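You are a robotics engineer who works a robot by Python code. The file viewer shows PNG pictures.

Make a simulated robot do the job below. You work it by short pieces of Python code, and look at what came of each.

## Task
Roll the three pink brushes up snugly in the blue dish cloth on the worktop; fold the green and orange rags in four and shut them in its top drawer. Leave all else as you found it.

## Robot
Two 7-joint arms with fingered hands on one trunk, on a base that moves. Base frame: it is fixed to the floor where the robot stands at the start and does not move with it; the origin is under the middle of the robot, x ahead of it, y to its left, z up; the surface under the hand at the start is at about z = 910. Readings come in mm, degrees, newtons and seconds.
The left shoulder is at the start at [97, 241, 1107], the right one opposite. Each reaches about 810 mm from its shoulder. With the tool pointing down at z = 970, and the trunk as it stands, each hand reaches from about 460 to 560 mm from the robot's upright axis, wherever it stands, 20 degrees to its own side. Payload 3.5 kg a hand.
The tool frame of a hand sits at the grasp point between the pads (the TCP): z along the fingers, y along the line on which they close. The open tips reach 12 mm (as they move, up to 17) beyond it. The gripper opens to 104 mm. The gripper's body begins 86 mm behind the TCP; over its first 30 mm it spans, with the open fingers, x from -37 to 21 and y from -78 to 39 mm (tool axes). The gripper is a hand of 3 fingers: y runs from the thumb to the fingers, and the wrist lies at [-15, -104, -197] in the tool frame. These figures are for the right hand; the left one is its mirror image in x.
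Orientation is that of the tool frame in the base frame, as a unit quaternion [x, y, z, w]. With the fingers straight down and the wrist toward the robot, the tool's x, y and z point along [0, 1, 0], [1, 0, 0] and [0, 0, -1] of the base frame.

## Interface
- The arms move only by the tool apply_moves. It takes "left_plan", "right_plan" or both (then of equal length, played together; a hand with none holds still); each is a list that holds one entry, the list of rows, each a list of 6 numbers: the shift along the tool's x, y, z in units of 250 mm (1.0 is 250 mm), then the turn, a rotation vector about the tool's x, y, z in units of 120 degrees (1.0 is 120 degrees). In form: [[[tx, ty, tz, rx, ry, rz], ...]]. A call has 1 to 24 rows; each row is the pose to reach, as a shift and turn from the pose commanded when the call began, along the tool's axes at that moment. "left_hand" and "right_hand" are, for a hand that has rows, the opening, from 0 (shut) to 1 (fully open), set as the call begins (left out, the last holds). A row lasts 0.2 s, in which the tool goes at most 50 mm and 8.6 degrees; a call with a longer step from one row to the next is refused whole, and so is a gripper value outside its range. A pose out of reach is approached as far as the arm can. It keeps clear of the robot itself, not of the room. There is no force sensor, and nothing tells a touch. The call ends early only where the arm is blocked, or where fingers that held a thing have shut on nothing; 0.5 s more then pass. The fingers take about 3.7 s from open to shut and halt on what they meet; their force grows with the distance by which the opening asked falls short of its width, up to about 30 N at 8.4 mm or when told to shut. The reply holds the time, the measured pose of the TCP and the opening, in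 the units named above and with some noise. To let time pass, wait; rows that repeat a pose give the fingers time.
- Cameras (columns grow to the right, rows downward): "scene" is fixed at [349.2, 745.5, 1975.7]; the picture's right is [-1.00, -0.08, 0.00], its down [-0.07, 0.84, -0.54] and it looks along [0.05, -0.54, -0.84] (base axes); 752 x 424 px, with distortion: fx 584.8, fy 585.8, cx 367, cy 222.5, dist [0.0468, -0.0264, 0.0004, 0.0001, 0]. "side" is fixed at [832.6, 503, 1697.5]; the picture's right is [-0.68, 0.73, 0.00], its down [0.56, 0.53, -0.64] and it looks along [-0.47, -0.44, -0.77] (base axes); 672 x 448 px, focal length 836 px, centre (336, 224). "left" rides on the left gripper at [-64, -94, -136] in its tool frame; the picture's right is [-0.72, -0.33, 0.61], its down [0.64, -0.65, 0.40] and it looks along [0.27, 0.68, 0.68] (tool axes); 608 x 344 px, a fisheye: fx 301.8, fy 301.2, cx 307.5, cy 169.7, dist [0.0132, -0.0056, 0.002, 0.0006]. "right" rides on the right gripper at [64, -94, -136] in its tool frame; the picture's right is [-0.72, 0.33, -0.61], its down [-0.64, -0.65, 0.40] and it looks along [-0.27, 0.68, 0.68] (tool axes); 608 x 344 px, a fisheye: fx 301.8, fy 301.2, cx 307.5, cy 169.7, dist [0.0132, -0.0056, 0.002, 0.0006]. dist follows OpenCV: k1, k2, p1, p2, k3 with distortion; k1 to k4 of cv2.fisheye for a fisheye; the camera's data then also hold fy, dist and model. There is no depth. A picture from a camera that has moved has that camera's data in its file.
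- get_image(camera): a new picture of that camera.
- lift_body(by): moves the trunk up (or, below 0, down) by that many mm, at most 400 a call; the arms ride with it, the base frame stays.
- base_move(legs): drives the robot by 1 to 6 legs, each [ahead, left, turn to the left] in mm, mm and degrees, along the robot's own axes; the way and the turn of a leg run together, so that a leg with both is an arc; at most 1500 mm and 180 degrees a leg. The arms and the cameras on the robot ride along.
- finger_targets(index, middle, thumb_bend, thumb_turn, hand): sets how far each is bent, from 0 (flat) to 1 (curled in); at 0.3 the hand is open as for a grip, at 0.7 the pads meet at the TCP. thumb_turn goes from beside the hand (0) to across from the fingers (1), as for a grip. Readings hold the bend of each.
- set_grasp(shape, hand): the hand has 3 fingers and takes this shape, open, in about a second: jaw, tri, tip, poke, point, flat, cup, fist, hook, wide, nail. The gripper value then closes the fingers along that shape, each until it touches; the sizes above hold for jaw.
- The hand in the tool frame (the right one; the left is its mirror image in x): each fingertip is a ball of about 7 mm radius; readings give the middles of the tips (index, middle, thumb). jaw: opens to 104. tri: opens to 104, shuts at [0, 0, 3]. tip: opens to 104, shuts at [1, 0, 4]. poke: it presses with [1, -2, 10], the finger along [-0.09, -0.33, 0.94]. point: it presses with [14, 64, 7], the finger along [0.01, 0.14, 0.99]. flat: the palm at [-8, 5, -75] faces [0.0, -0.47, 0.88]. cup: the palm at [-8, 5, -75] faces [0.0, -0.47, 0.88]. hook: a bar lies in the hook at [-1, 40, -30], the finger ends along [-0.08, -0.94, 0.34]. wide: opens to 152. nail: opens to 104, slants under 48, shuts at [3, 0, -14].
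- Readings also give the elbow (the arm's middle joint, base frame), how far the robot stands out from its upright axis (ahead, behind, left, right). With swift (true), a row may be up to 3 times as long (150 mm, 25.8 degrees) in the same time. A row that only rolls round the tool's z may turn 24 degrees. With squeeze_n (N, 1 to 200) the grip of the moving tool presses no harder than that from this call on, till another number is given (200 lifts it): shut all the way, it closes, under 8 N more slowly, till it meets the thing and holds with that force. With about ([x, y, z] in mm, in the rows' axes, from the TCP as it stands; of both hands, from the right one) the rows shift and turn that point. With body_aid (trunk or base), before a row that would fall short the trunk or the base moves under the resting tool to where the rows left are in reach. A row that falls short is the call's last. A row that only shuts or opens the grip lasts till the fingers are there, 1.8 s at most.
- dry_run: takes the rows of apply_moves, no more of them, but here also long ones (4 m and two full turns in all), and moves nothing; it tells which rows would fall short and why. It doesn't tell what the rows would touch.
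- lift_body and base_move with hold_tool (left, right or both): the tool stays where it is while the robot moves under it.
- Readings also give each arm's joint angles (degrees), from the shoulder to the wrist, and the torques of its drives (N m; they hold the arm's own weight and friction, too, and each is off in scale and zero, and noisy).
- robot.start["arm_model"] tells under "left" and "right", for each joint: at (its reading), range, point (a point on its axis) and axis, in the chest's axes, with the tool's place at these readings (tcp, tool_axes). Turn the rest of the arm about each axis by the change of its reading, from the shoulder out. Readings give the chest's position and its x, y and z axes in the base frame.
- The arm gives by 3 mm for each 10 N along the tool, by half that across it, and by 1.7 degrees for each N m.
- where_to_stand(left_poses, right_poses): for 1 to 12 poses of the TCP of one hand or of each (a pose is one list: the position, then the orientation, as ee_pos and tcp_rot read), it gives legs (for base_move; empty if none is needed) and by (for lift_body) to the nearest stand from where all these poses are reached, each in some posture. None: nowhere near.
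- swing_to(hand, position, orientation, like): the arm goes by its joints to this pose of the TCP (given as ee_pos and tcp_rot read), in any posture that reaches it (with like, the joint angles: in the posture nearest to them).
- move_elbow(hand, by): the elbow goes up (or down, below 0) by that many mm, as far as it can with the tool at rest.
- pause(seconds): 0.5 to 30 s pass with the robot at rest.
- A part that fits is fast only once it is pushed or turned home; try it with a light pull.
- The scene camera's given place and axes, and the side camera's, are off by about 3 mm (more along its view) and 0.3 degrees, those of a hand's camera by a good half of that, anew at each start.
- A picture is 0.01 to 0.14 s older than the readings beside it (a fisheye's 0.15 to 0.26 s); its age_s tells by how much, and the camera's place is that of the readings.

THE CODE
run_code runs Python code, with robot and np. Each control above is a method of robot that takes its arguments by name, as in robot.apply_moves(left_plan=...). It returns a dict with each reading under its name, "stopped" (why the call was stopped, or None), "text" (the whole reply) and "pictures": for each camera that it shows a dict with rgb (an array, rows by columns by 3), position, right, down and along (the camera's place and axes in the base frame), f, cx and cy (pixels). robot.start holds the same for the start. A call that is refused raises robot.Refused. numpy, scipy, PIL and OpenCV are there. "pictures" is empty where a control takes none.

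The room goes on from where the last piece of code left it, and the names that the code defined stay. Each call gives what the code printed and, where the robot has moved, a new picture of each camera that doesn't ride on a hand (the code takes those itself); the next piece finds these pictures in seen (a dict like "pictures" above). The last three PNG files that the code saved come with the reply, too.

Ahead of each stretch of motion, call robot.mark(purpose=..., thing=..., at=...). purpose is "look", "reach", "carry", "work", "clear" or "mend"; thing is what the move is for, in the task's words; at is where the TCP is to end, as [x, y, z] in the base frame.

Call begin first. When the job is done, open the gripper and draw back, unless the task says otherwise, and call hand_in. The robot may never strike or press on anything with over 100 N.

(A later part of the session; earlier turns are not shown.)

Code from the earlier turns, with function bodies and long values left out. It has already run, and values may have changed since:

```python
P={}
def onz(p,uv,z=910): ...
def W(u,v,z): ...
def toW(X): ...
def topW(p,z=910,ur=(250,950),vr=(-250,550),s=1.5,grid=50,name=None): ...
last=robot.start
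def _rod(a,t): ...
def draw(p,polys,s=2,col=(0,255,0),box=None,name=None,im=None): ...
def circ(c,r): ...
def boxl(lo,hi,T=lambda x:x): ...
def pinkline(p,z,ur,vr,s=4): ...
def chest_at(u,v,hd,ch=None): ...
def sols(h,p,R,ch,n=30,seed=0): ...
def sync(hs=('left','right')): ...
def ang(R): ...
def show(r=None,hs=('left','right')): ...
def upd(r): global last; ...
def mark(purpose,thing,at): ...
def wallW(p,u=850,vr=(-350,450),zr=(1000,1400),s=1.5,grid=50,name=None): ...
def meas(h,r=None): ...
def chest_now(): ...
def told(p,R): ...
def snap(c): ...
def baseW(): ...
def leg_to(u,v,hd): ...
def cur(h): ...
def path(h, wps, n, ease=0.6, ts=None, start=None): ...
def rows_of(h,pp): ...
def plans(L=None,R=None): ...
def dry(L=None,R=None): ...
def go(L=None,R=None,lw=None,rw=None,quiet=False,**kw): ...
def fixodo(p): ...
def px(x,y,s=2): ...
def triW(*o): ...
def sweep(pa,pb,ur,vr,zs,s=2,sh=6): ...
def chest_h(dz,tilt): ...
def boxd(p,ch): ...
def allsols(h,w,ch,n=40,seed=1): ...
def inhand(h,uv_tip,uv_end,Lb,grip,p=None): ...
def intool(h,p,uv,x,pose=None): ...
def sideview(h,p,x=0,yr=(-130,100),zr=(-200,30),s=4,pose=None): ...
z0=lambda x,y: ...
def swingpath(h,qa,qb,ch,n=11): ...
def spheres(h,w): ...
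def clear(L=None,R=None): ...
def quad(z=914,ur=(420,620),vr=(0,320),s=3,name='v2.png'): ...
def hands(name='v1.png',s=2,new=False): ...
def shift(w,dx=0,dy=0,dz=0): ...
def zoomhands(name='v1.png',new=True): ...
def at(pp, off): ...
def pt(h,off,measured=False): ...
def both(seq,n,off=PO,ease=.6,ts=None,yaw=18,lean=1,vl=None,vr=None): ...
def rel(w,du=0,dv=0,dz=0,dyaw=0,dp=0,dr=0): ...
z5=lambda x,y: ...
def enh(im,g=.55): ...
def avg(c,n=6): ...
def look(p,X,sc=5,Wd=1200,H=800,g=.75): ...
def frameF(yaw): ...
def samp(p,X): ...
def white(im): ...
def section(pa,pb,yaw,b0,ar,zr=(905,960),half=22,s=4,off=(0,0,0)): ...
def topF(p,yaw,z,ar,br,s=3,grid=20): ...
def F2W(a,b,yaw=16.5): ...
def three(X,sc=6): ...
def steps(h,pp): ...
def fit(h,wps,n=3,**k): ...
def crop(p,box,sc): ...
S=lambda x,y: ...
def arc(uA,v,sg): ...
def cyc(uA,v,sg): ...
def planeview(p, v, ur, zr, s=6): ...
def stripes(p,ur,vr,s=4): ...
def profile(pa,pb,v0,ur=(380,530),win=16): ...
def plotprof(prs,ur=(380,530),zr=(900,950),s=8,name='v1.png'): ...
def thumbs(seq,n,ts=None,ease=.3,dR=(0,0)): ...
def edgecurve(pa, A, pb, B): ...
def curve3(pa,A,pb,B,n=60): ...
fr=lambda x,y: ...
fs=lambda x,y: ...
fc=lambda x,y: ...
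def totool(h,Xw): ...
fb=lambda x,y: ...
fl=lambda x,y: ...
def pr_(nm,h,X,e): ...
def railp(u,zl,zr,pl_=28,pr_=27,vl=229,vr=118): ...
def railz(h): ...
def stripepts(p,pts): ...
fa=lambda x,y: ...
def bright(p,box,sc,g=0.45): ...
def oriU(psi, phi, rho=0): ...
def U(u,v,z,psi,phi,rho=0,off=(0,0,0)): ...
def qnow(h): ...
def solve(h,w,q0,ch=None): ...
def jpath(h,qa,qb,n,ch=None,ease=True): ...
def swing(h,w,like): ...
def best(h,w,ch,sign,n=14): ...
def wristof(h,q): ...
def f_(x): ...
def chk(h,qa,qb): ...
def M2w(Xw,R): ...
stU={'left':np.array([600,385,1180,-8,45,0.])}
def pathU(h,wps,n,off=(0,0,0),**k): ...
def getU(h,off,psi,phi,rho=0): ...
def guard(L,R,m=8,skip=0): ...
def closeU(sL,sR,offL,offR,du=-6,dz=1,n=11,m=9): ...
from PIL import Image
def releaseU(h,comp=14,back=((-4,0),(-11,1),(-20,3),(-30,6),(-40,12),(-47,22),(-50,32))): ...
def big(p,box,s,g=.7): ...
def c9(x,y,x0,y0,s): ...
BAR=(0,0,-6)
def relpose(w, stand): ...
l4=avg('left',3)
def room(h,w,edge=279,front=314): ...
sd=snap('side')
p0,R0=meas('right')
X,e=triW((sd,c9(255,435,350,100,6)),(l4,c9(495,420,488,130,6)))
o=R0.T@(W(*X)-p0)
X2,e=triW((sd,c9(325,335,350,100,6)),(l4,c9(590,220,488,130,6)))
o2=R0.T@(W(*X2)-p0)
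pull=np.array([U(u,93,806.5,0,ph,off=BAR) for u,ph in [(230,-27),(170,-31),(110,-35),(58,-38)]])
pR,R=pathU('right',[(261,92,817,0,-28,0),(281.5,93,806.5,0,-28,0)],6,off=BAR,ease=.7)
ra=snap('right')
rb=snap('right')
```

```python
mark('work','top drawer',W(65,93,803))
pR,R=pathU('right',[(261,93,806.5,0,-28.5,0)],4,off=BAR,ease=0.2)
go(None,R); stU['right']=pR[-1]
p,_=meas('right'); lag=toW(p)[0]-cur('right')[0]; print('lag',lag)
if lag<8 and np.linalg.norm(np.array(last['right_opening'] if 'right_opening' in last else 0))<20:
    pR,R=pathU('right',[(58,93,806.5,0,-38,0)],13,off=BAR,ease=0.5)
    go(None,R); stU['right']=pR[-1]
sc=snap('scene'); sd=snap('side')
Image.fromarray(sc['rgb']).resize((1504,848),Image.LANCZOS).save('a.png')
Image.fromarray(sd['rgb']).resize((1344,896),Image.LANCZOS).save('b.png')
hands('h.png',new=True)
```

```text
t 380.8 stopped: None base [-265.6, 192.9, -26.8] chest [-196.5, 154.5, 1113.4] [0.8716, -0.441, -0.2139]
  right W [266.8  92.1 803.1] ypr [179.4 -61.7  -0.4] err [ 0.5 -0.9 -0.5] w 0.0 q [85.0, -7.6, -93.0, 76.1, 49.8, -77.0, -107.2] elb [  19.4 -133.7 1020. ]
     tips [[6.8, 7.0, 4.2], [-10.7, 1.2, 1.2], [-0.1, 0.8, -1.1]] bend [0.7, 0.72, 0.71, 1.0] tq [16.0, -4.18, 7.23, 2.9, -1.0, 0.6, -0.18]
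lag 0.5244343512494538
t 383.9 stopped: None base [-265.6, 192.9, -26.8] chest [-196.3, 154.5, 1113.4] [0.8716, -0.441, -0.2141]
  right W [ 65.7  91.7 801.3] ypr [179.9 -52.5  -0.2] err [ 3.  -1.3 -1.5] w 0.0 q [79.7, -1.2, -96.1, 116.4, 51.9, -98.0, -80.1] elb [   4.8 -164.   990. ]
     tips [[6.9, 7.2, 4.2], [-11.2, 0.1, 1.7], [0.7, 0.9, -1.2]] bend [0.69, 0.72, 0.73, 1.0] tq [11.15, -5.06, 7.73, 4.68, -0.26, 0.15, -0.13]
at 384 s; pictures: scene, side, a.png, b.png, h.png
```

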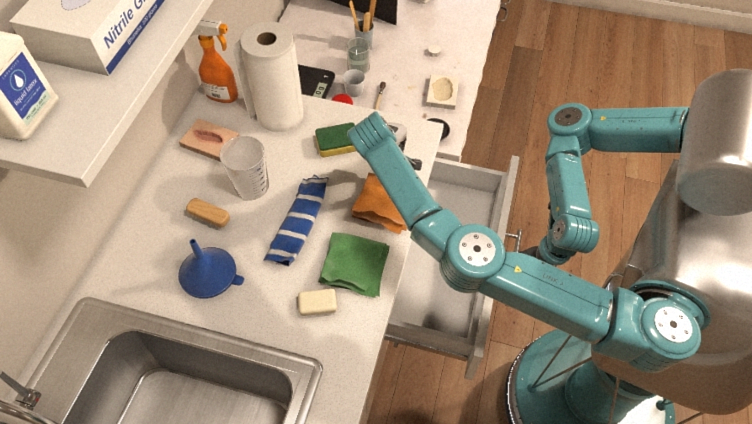

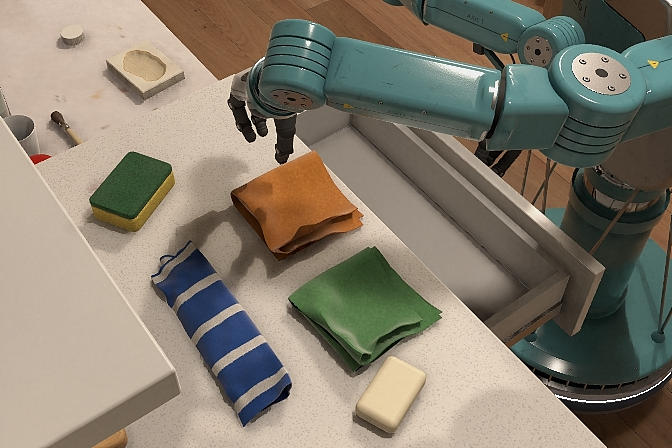

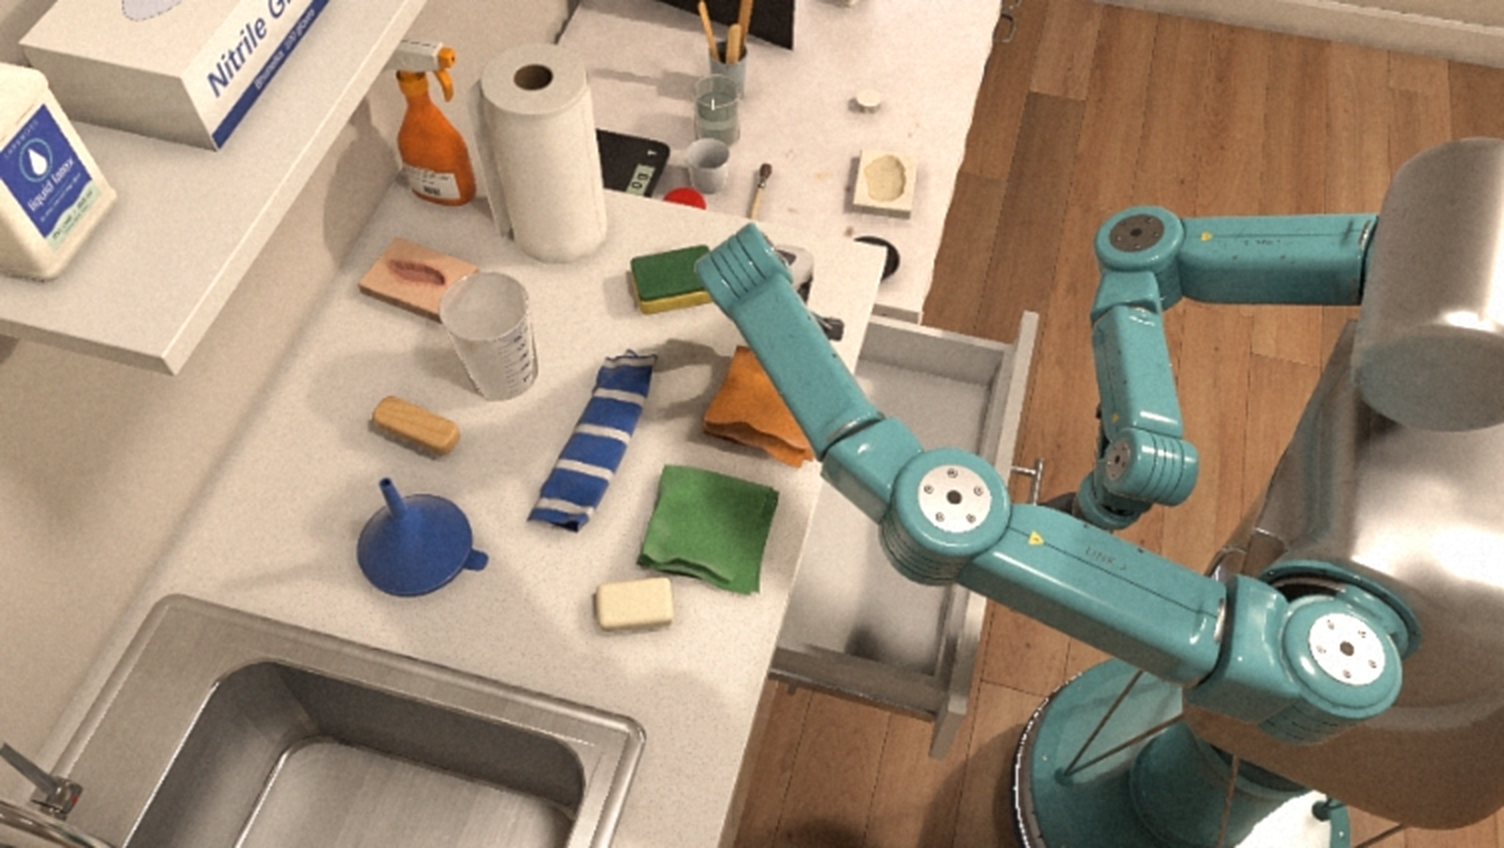

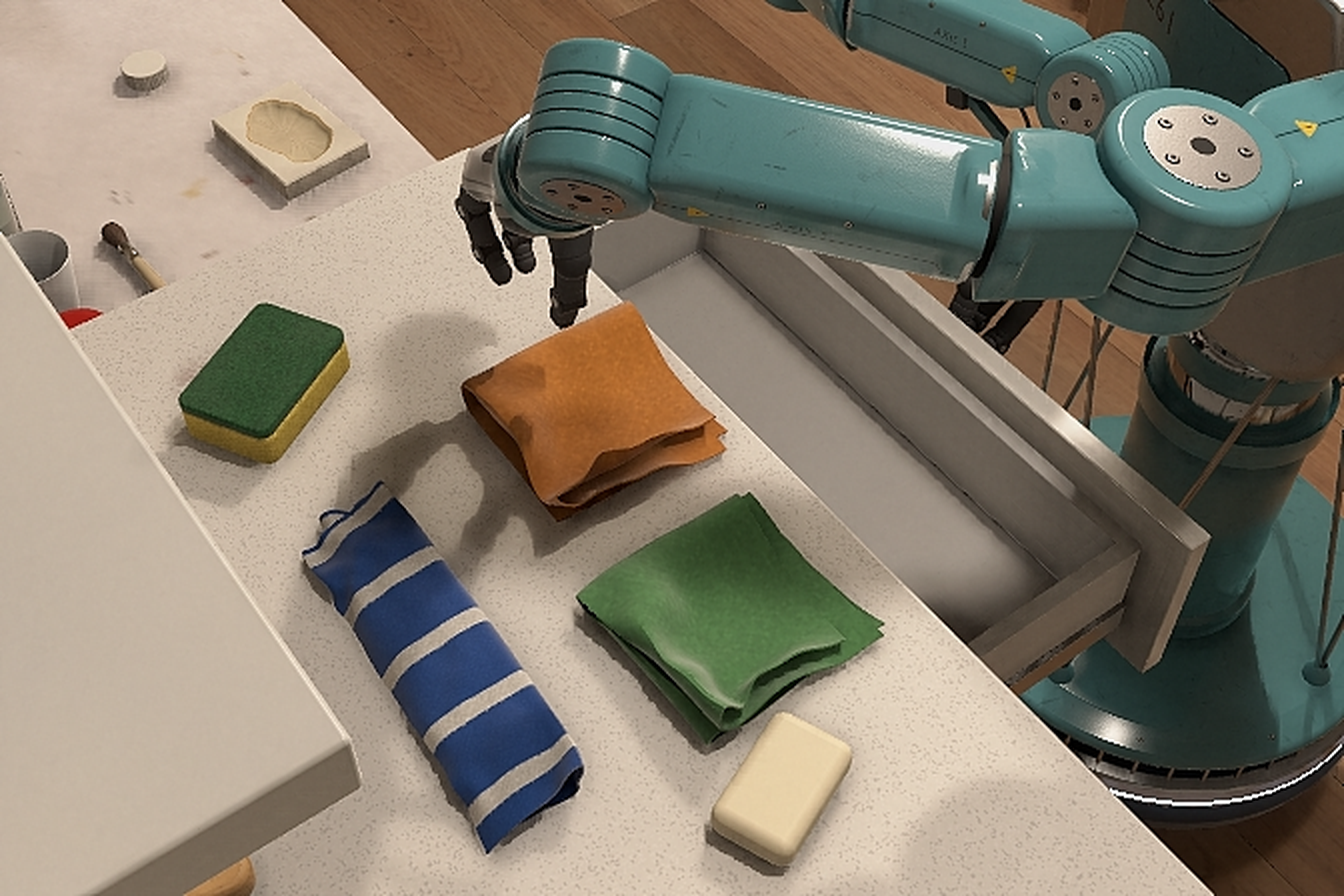

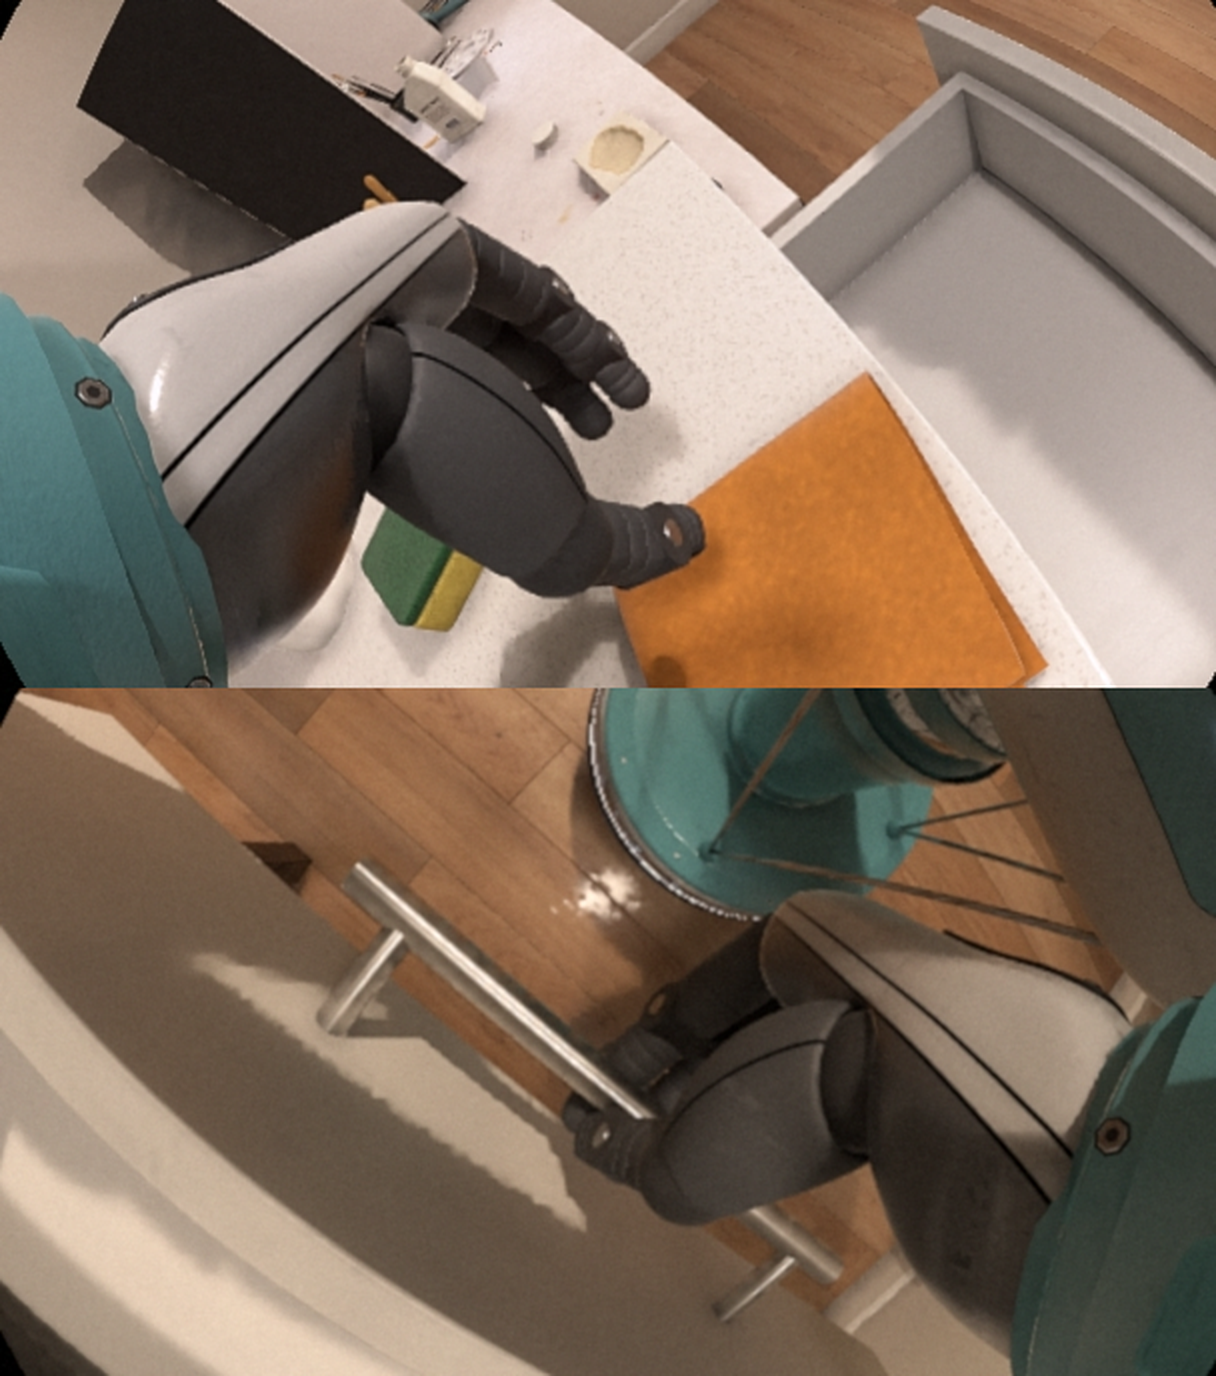

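```python
l=P['left']; r=P['right']
print('floor FR',triW((sd,px(702,250)),(l,px(981,169))),triW((sd,px(702,250)),(sc,px(990,385))),triW((l,px(981,169)),(sc,px(990,385))))
print('floor FL',triW((sd,px(1058,581)),(sc,px(935,675))))
print('box top FR',triW((l,px(965,92)),(sc,px(1003,352))))
print('box top FL',triW((sd,px(1115,545)),(sc,px(948,682))))
print('front top R',triW((l,px(917,18)),(sc,px(1024,311))),'front top L',triW((sd,px(1191,547)),(sc,px(947,712))))
print('bar',[toW(onz(r,px(*p_),806.5)).round(1) for p_ in [(353,873-688),(830,1274-688),(326,1025-688)]])
for zz in (755,765): print(zz,toW(onz(l,px(981,169),zz)),toW(onz(l,px(1200,355),zz)),toW(onz(l,px(835,298),zz)))
print('orange spine',[triW((sd,px(*a_)),(l,px(*b_))) for a_,b_ in [((627,302),(866,374))]])
Image.fromarray(np.hstack([np.array(topW(l,z_,(270,450),(-30,150),4)) for z_ in (918,)]+[np.array(topW(sd,918,(270,450),(-30,150),4))])).save('a.png')
```

```text
floor FR (array([ 110.5, -144.4,  741.8]), [1.8, 1.8]) (array([ 126.3, -128.9,  765.9]), [2.4, 2.4]) (array([ 127.7, -118.5,  780.7]), [1.7, 1.7])
floor FL (array([123.9, 272.8, 763.8]), [2.1, 2.1])
box top FR (array([ 124.5, -117.4,  852.1]), [0.8, 0.8])
box top FL (array([113.4, 300.7, 824.3]), [0.0, 0.0])
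front top R (array([ 111.9, -159.7,  884.2]), [0.4, 0.4]) front top L (array([112.9, 351.1, 874.6]), [1.7, 1.7])
bar [array([ 50. ,  -7.8, 806.5]), array([ 49.7, 190.1, 806.5]), array([ 86.4,  11.5, 806.5])]
755 [ 115.9 -134.1  755. ] [115.4  72.2 755. ] [ 266.1 -134.5  755. ]
765 [ 120.8 -127.2  765. ] [120.3  73.4 765. ] [ 266.9 -127.7  765. ]
orange spine [(array([289.7,   7.8, 912.2]), [1.3, 1.3])]
at 384 s; pictures: a.png
```

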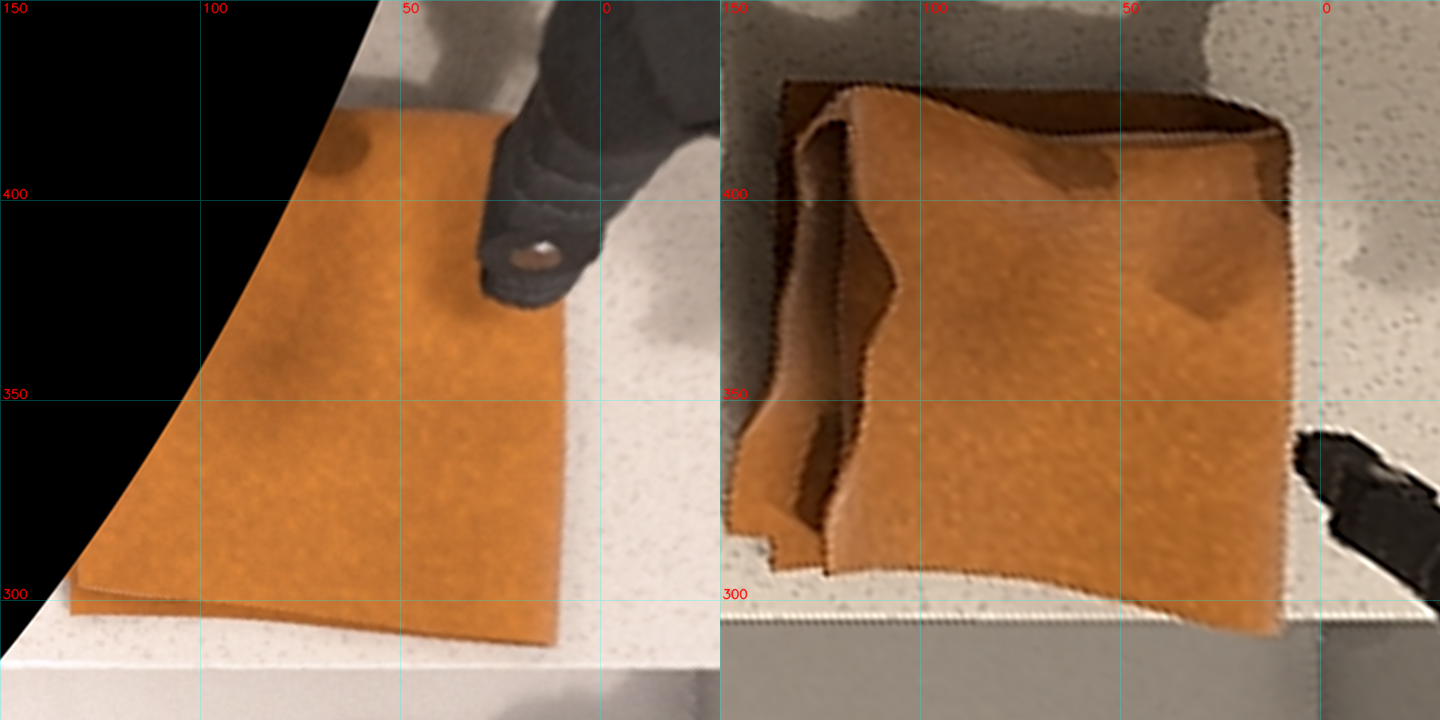

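```python
L=path('left',[(356,19,945,-90,-1.5,-1),(356,19,920.4,-90,-1.5,-1)],7,ease=.6)
R=np.array([rel(cur('right'),du=2.5*t,dv=-1*t,dz=-1*t) for t in np.linspace(0,1,8)[1:]])
t=dry(L,R); assert 'every row' in t['text']
mark('reach','orange rag',W(*L[-1][:3]))
go(L,R,lw=28)
la=snap('left')
w=cur('left')
L=np.array([shift(w,0,-d,0) for d in [2.3,4.6,7,9.3,11.6,13.5,15,15,15]])
go(L,None,lw=0,squeeze_n=14)
mark('carry','orange rag',W(200,-15,785))
L=path('left',[(356,38,955,-90,0,0)],4,ease=.5)
go(L,None)
sc=snap('scene'); sd=snap('side')
Image.fromarray(sd['rgb']).crop((170,70,410,310)).resize((1200,1200),Image.LANCZOS).save('b.png')
Image.fromarray(np.vstack([la['rgb'],snap('left')['rgb']])).resize((1216,1376),Image.LANCZOS).save('h.png')
```

```text
DRY: every row is in reach
left fingertips at the last pose, as now bent (base frame): [[346.0, -65.0, 916.0], [363.0, -68.0, 915.0], [362.0, -16.0, 918.0]]
right fingertips at the last pose, as now bent (base frame): [[82.0, 77.0, 793.0], [88.0, 95.0, 800.0], [84.0, 83.0, 801.0]]
t 385.7 stopped: None base [-265.6, 192.9, -26.8] chest [-196.8, 154.5, 1112.6] [0.8716, -0.4409, -0.2142]
  left W [356.   18.1 923.4] ypr [-90.2  -1.3  -0.9] err [ 0.  -0.9  3. ] w 28.2 q [103.3, 15.0, -88.6, 45.3, 116.1, -67.3, -48.6] elb [ 164.5  306.2 1114. ]
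     tips [[-6.3, 20.4, 4.5], [10.9, 21.3, 3.9], [0.2, -21.7, 2.5]] bend [0.59, 0.59, 0.59, 1.0] tq [13.08, -2.15, 2.75, 0.07, -0.05, 0.04, -0.03]
  right W [ 65.9  91.8 801.2] ypr [179.9 -52.4  -0.2] err [ 0.7 -0.2 -0.6] w 0.0 q [79.8, -1.2, -95.9, 116.3, 52.1, -98.0, -80.3] elb [   6.  -164.8  990. ]
     tips [[6.3, 7.0, 4.2], [-11.2, 0.1, 1.7], [0.7, 0.9, -1.2]] bend [0.7, 0.72, 0.73, 1.0] tq [11.32, -4.15, 7.77, 4.36, -0.55, 0.22, -0.18]
t 387.8 stopped: None base [-265.6, 192.9, -26.8] chest [-196.6, 154.4, 1112.4] [0.8716, -0.4408, -0.2146]
  left W [356.2  32.5 924.2] ypr [-90.2  -1.3  -0.8] err [ 0.2 -1.5  3.4] w 0.0 q [103.3, 18.1, -88.2, 48.9, 115.6, -67.2, -48.0] elb [ 165.5  322.7 1114. ]
     tips [[-5.8, 3.4, 4.6], [10.4, 4.4, 3.8], [0.8, -10.5, 3.4]] bend [0.69, 0.71, 0.69, 1.0] tq [12.65, -0.75, 2.89, 0.07, -0.25, -0.04, -0.06]
t 389.0 stopped: None base [-265.6, 192.9, -26.8] chest [-196.1, 154.3, 1112.4] [0.8714, -0.4409, -0.2151]
  left W [356.   37.6 954.7] ypr [-90.2  -0.1  -0. ] err [-0.  -0.4 -0.3] w 0.0 q [105.6, 20.2, -86.4, 51.8, 115.3, -68.7, -46.3] elb [ 165.4  333.9 1126. ]
     tips [[-6.5, 2.7, 3.8], [10.4, 4.4, 3.8], [1.1, -11.3, 4.3]] bend [0.7, 0.71, 0.69, 1.0] tq [16.56, -2.13, 5.07, 0.2, 0.44, 0.23, -0.01]
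at 389 s; pictures: scene, side, b.png, h.png
```

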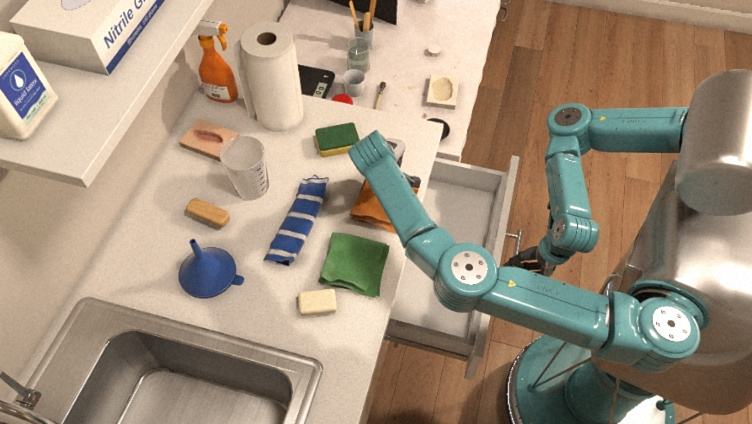

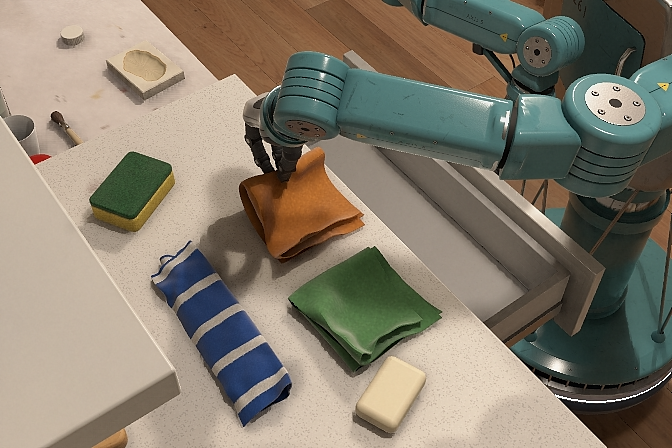

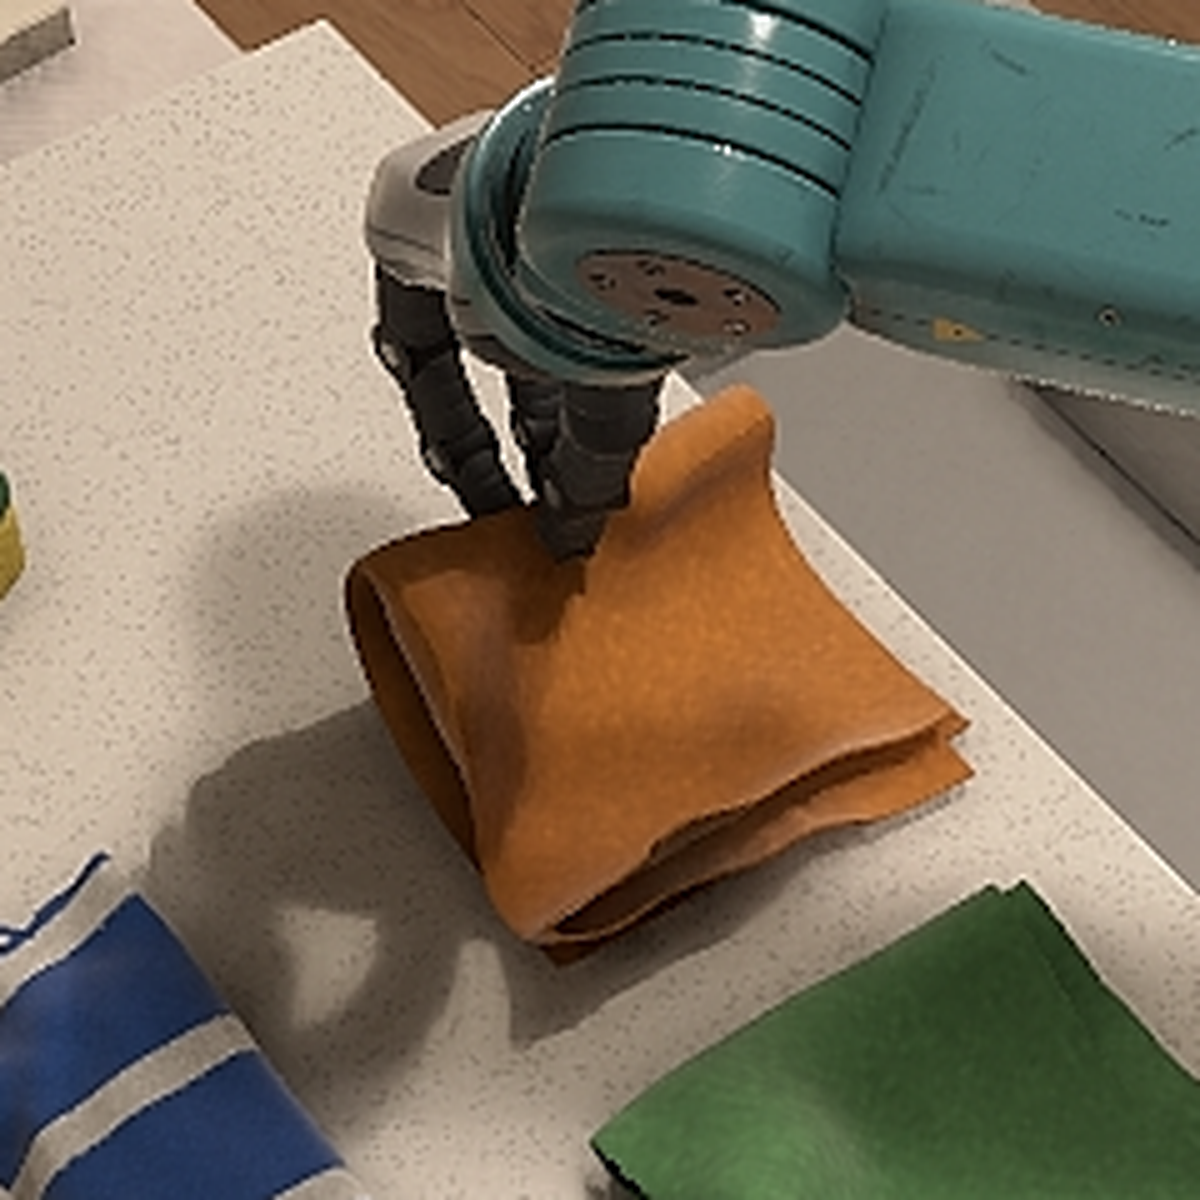

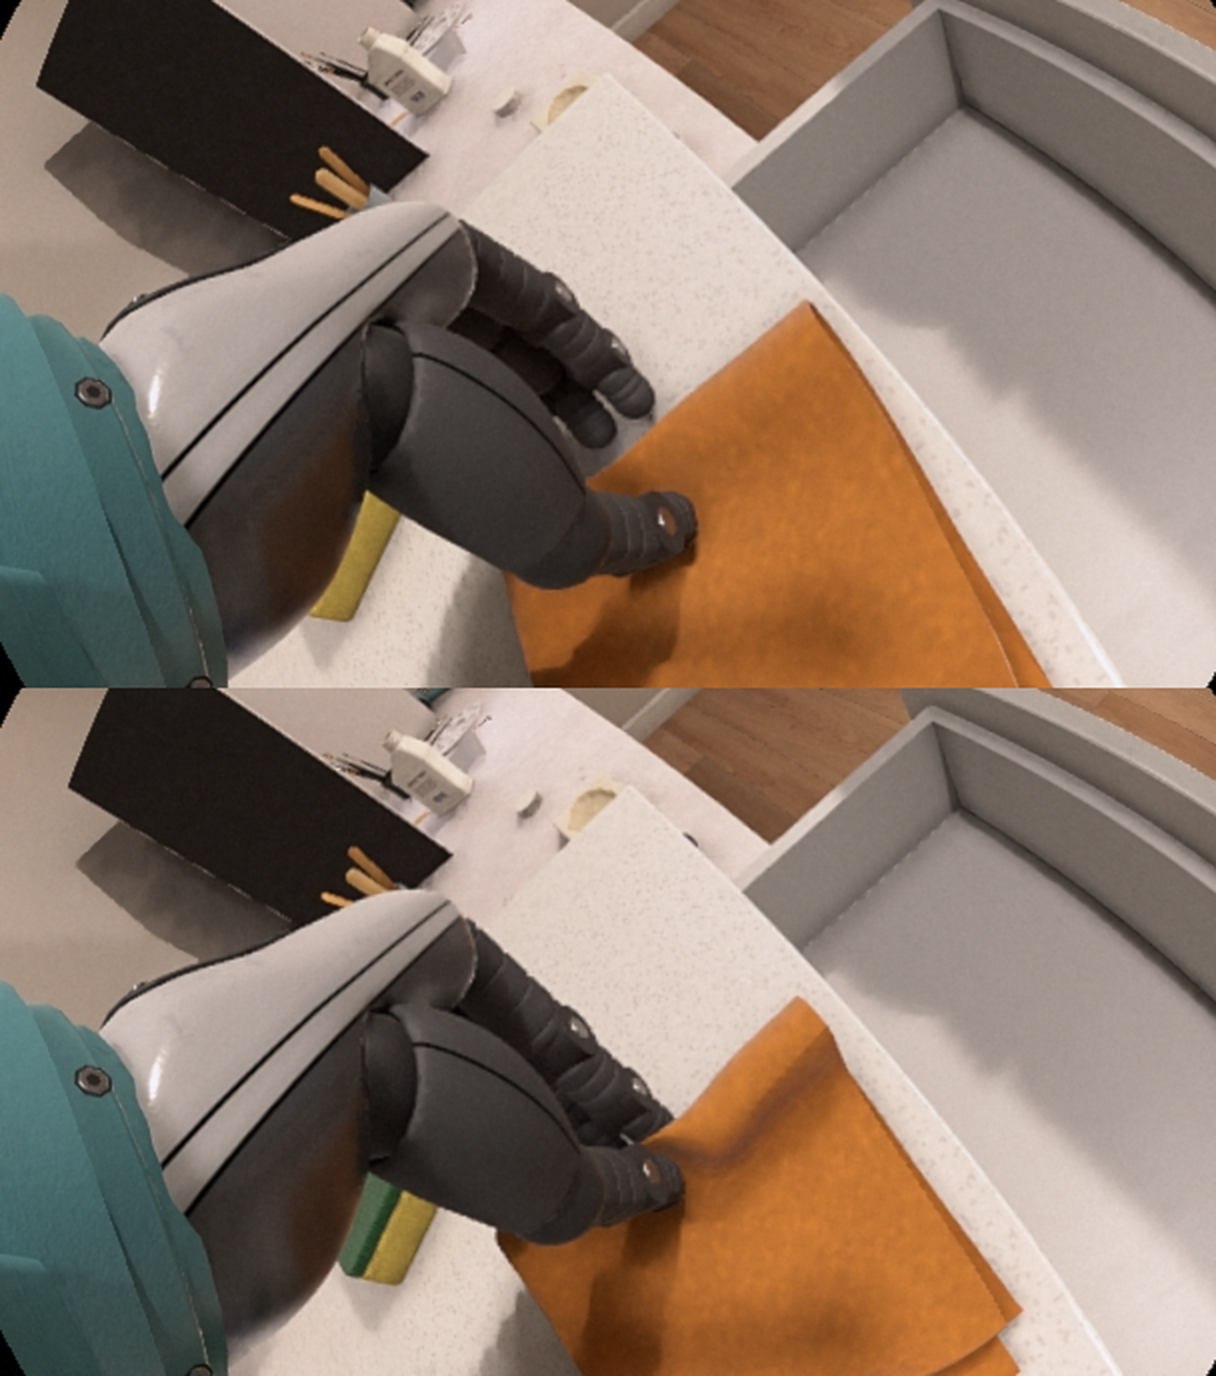

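```python
L=path('left',[(354,72,1012,-90,0,0),(328,88,1050,-90,0,0),(250,95,1056,-90,0,0),(203,95,1034,-90,0,0),(199,95,940,-90,0,0)],18,ease=.5)
guard(L,None); print(steps('left',L)); t=dry(L,None); assert 'every row' in t['text']
go(L,None)
sc=snap('scene'); sd=snap('side')
Image.fromarray(sc['rgb']).resize((1504,848),Image.LANCZOS).save('a.png')
Image.fromarray(sd['rgb']).resize((1344,896),Image.LANCZOS).save('b.png')
hands('h.png',new=True)
```

```text
clear {'hands': (119, 17, (0, 2))}
(np.float64(27.38606268741284), np.float64(0.0))
DRY: every row is in reach
left fingertips at the last pose, as now bent (base frame): [[211.0, 60.0, 936.0], [227.0, 56.0, 936.0], [220.0, 74.0, 936.0]]
t 393.1 stopped: None base [-265.6, 192.9, -26.8] chest [-195.3, 153.8, 1111.3] [0.8711, -0.4407, -0.2166]
  left W [199.9  94.7 939.4] ypr [-90.1   0.   -0.3] err [ 0.9 -0.3 -0.6] w 0.0 q [109.8, 47.4, -93.5, 110.1, 104.1, -54.0, -14.4] elb [ 134.6  473.6 1134. ]
     tips [[-6.5, 2.7, 3.8], [10.4, 4.4, 3.8], [1.1, -11.3, 4.3]] bend [0.7, 0.71, 0.69, 1.0] tq [11.37, -1.8, 6.35, 0.04, 0.1, 0.38, 0.07]
at 394 s; pictures: scene, side, a.png, b.png, h.png
```

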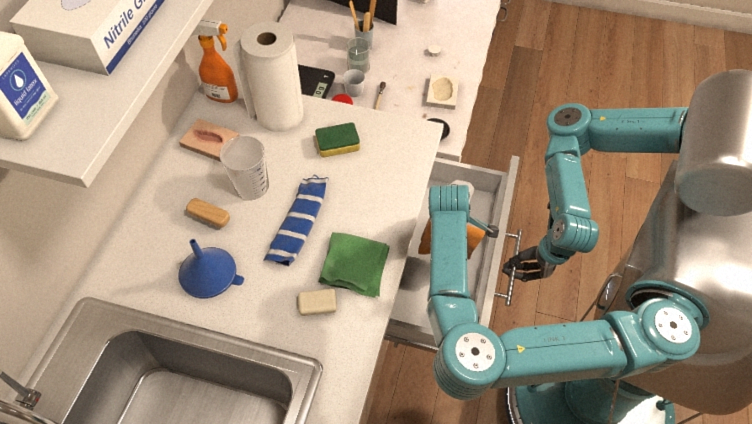

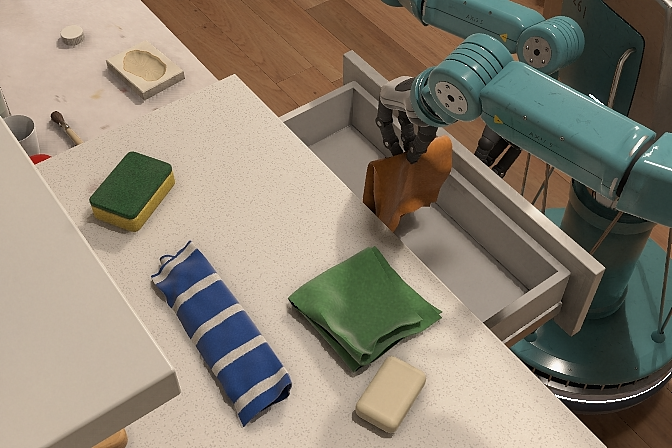

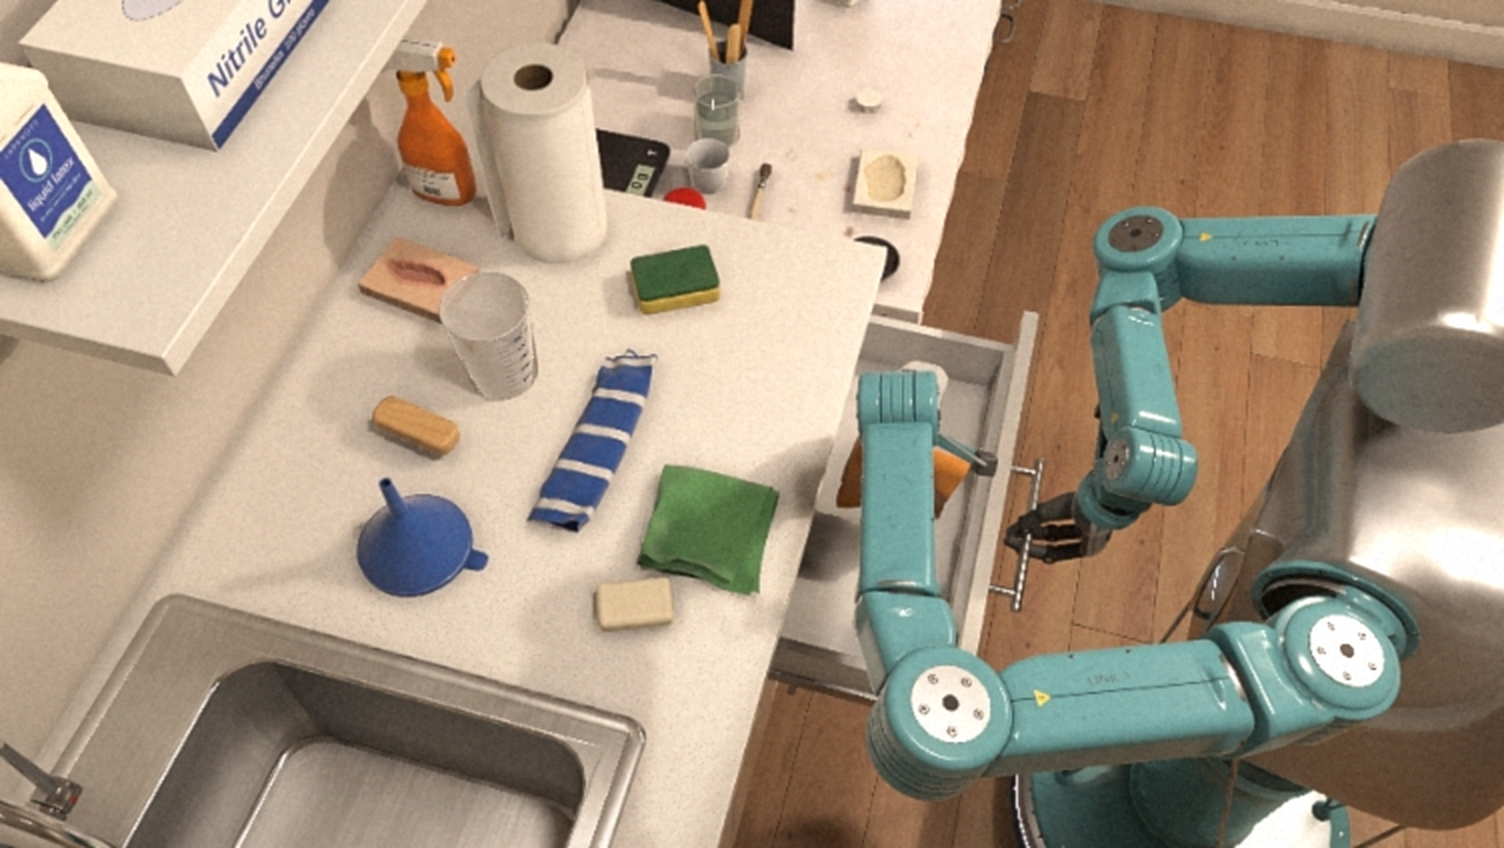

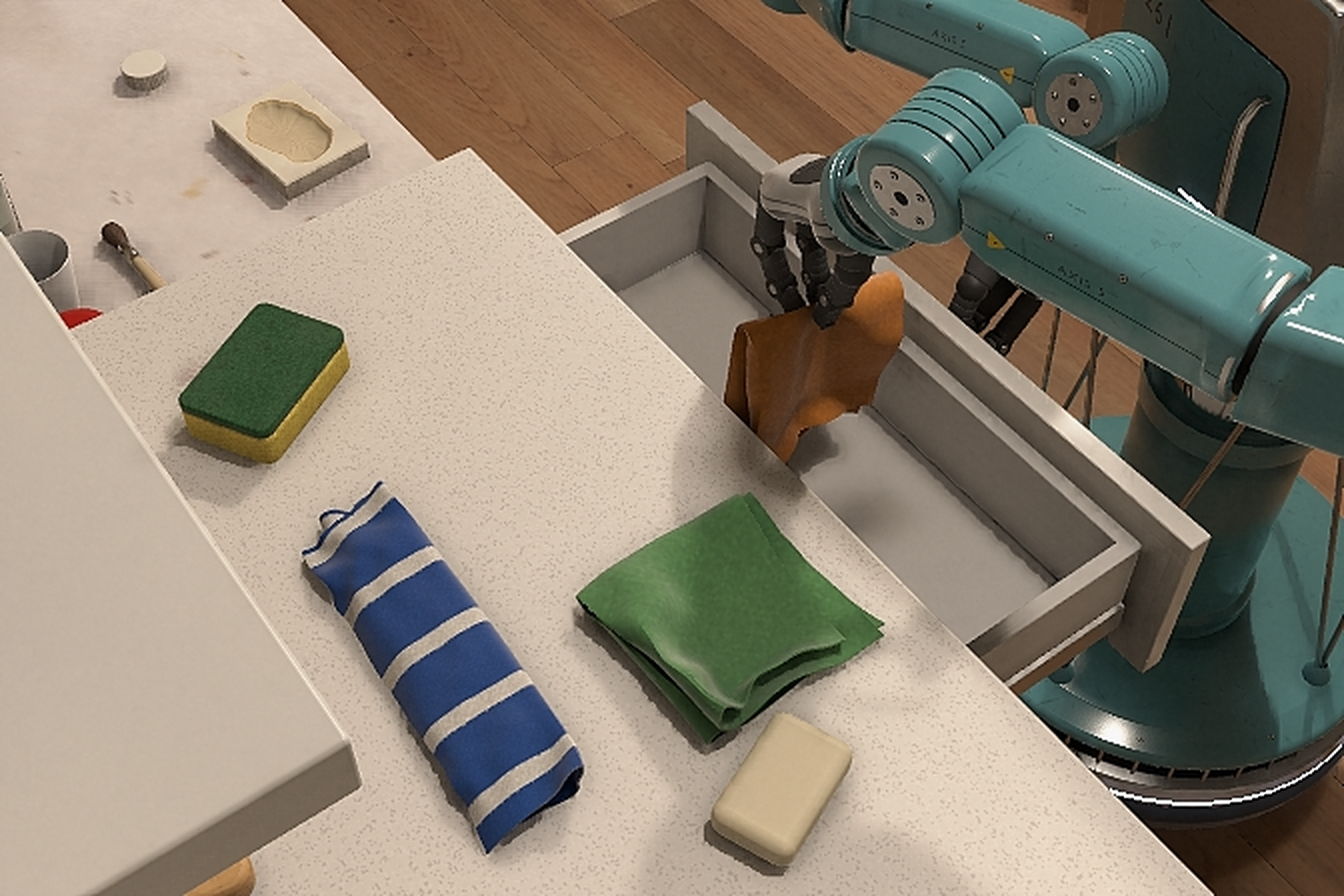

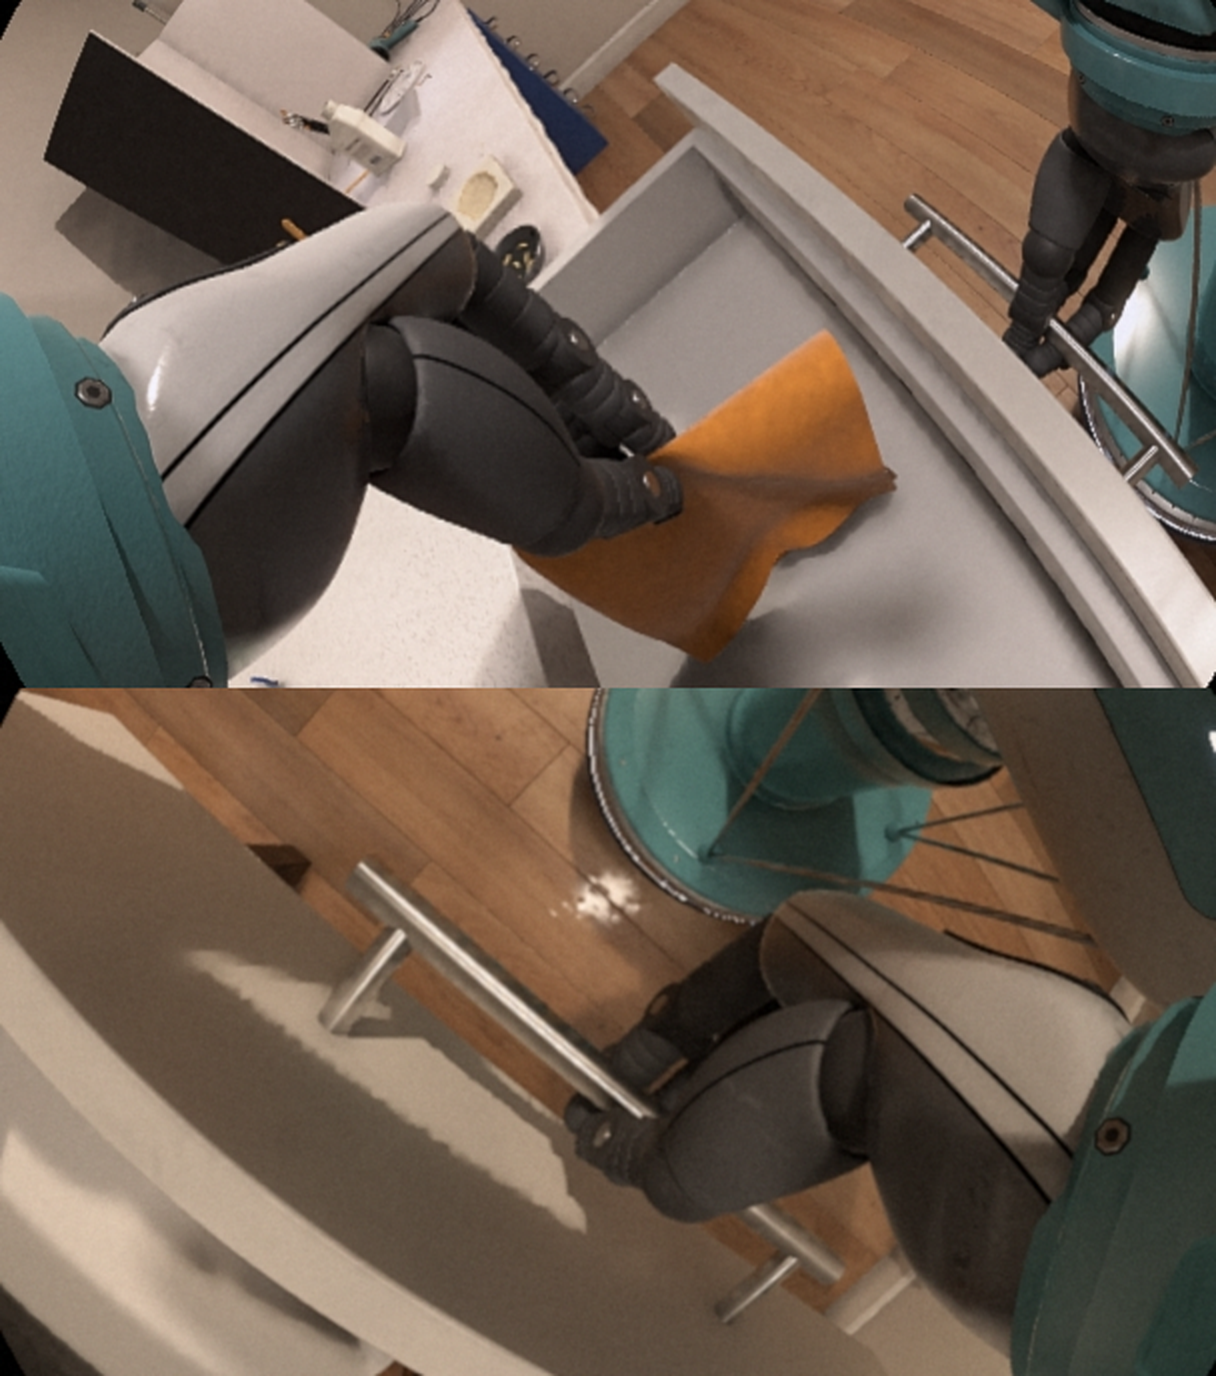

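```python
l=P['left']
print('floor FR',triW((la,px(963,106)),(l,px(743,216))),triW((l,px(743,216)),(sd,px(702,250))),triW((la,px(963,106)),(l,px(743,216)),(l4,px(981,169))))
print('box top',triW((la,px(941,10)),(l,px(693,148))))
print('front top',triW((l4,px(917,18)),(l,px(655,78))))
print('near corner',triW((l,px(895,485)),(sd,px(868,403))),'far',triW((l,px(708,659)),(sd,px(787,462))))
print('spine near',triW((l,px(827,331)),(sd,px(888,271))))
print('floor line',[toW(onz(l,px(*p_),760)).round() for p_ in [(743,216),(940,425),(1100,668),(600,340)]])
```

```text
floor FR (array([ 124. , -124.9,  770.6]), [0.5, 0.5]) (array([ 124. , -130.5,  763.3]), [1.9, 1.9]) (array([ 124.1, -123.2,  772.1]), [1.0, 0.6, 0.9])
box top (array([ 119.6, -123.1,  846.4]), [0.3, 0.3])
front top (array([ 104.8, -168.8,  876.6]), [0.3, 0.3])
near corner (array([152.5, 104.3, 808.1]), [1.0, 1.0]) far (array([252.7, 133.8, 844.8]), [0.1, 0.1])
spine near (array([134.2,  86.9, 914.7]), [0.5, 0.5])
floor line [array([ 123., -137.,  760.]), array([117.,  80., 760.]), array([122., 231., 760.]), array([ 270., -140.,  760.])]
at 394 s; pictures: none, as the robot has not moved
```

```python
L=path('left',[(201,92,910,-90,0,0),(202,66,887,-90,-3,0),(202,20,852,-90,-8,0),(202,-20,812,-90,-13,0),(202,-38,791,-90,-15,0)],13,ease=.5)
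print(clear(L,None).get('hands'),steps('left',L)); t=dry(L,None); assert 'every row' in t['text']
c,rr=spheres('left',L[-1]); print(np.c_[c,rr].round())
```

```text
clear {'hands': (82, 10, (0, 0))}
(82, 10, (0, 0)) (np.float64(20.448387721894775), np.float64(1.8402794940070732))
DRY: every row is in reach
left fingertips at the last pose, as now bent (base frame): [[189.0, -70.0, 786.0], [205.0, -74.0, 786.0], [198.0, -57.0, 790.0]]
[[ 138.   18.  947.   20.]
 [ 167.   13.  950.   10.]
 [ 217.   11. 1008.   55.]
 [ 214.  -10.  956.   45.]
 [ 210.  -35.  916.   38.]
 [ 210.  -78.  884.   30.]
 [ 202.   -7.  887.   22.]
 [ 202.   -7.  851.   15.]
 [ 205.  -91.  834.   18.]
 [ 205.  -77.  801.   18.]
 [ 202.  -16.  807.   11.]
 [ 205.  -52.  787.   15.]]
at 394 s; pictures: scene, side
```

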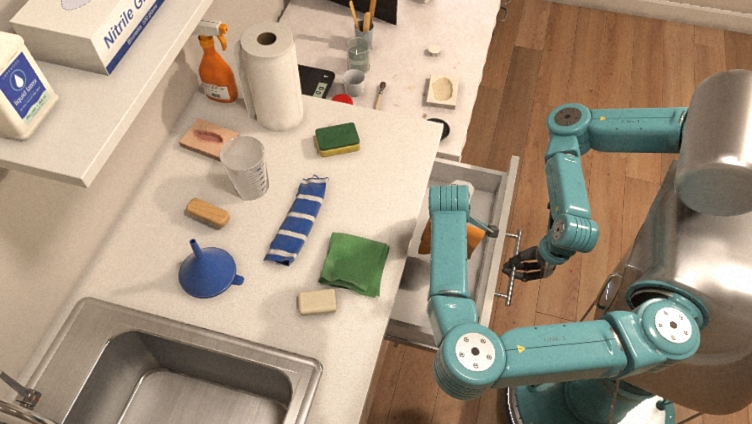

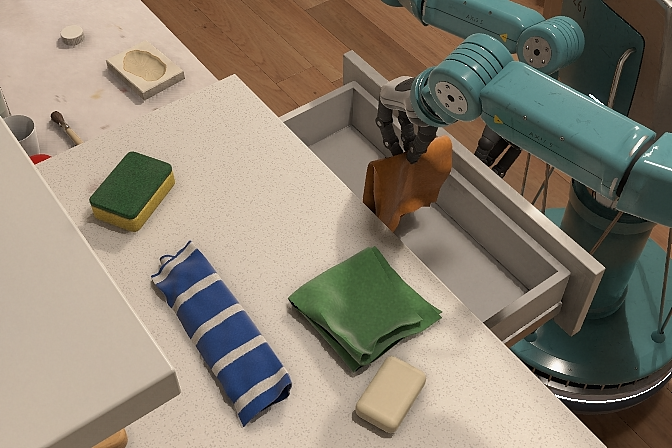

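```python
mark('carry','orange rag',W(*L[-1][:3]))
go(L,None)
sc=snap('scene'); sd=snap('side')
Image.fromarray(sd['rgb']).resize((1344,896),Image.LANCZOS).save('b.png')
hands('h.png',new=True)
quad(772,(90,330),(-150,170),2.5)
```

```text
t 397.2 stopped: None base [-265.6, 192.9, -26.8] chest [-196.2, 154.2, 1112.7] [0.8715, -0.4409, -0.2147]
  left W [201.4 -38.6 790.4] ypr [-90.1 -15.   -0. ] err [-0.6 -0.6 -0.6] w 0.0 q [98.3, 10.1, -103.7, 76.8, 92.5, -53.2, -8.2] elb [ 159.   281.8 1080. ]
     tips [[-6.2, 2.1, 3.5], [10.4, 4.4, 3.8], [1.1, -11.3, 4.3]] bend [0.7, 0.71, 0.7, 1.0] tq [14.52, -1.57, 5.8, 0.48, -0.04, 0.32, 0.06]
at 397 s; pictures: scene, side, b.png, h.png, v2.png
```

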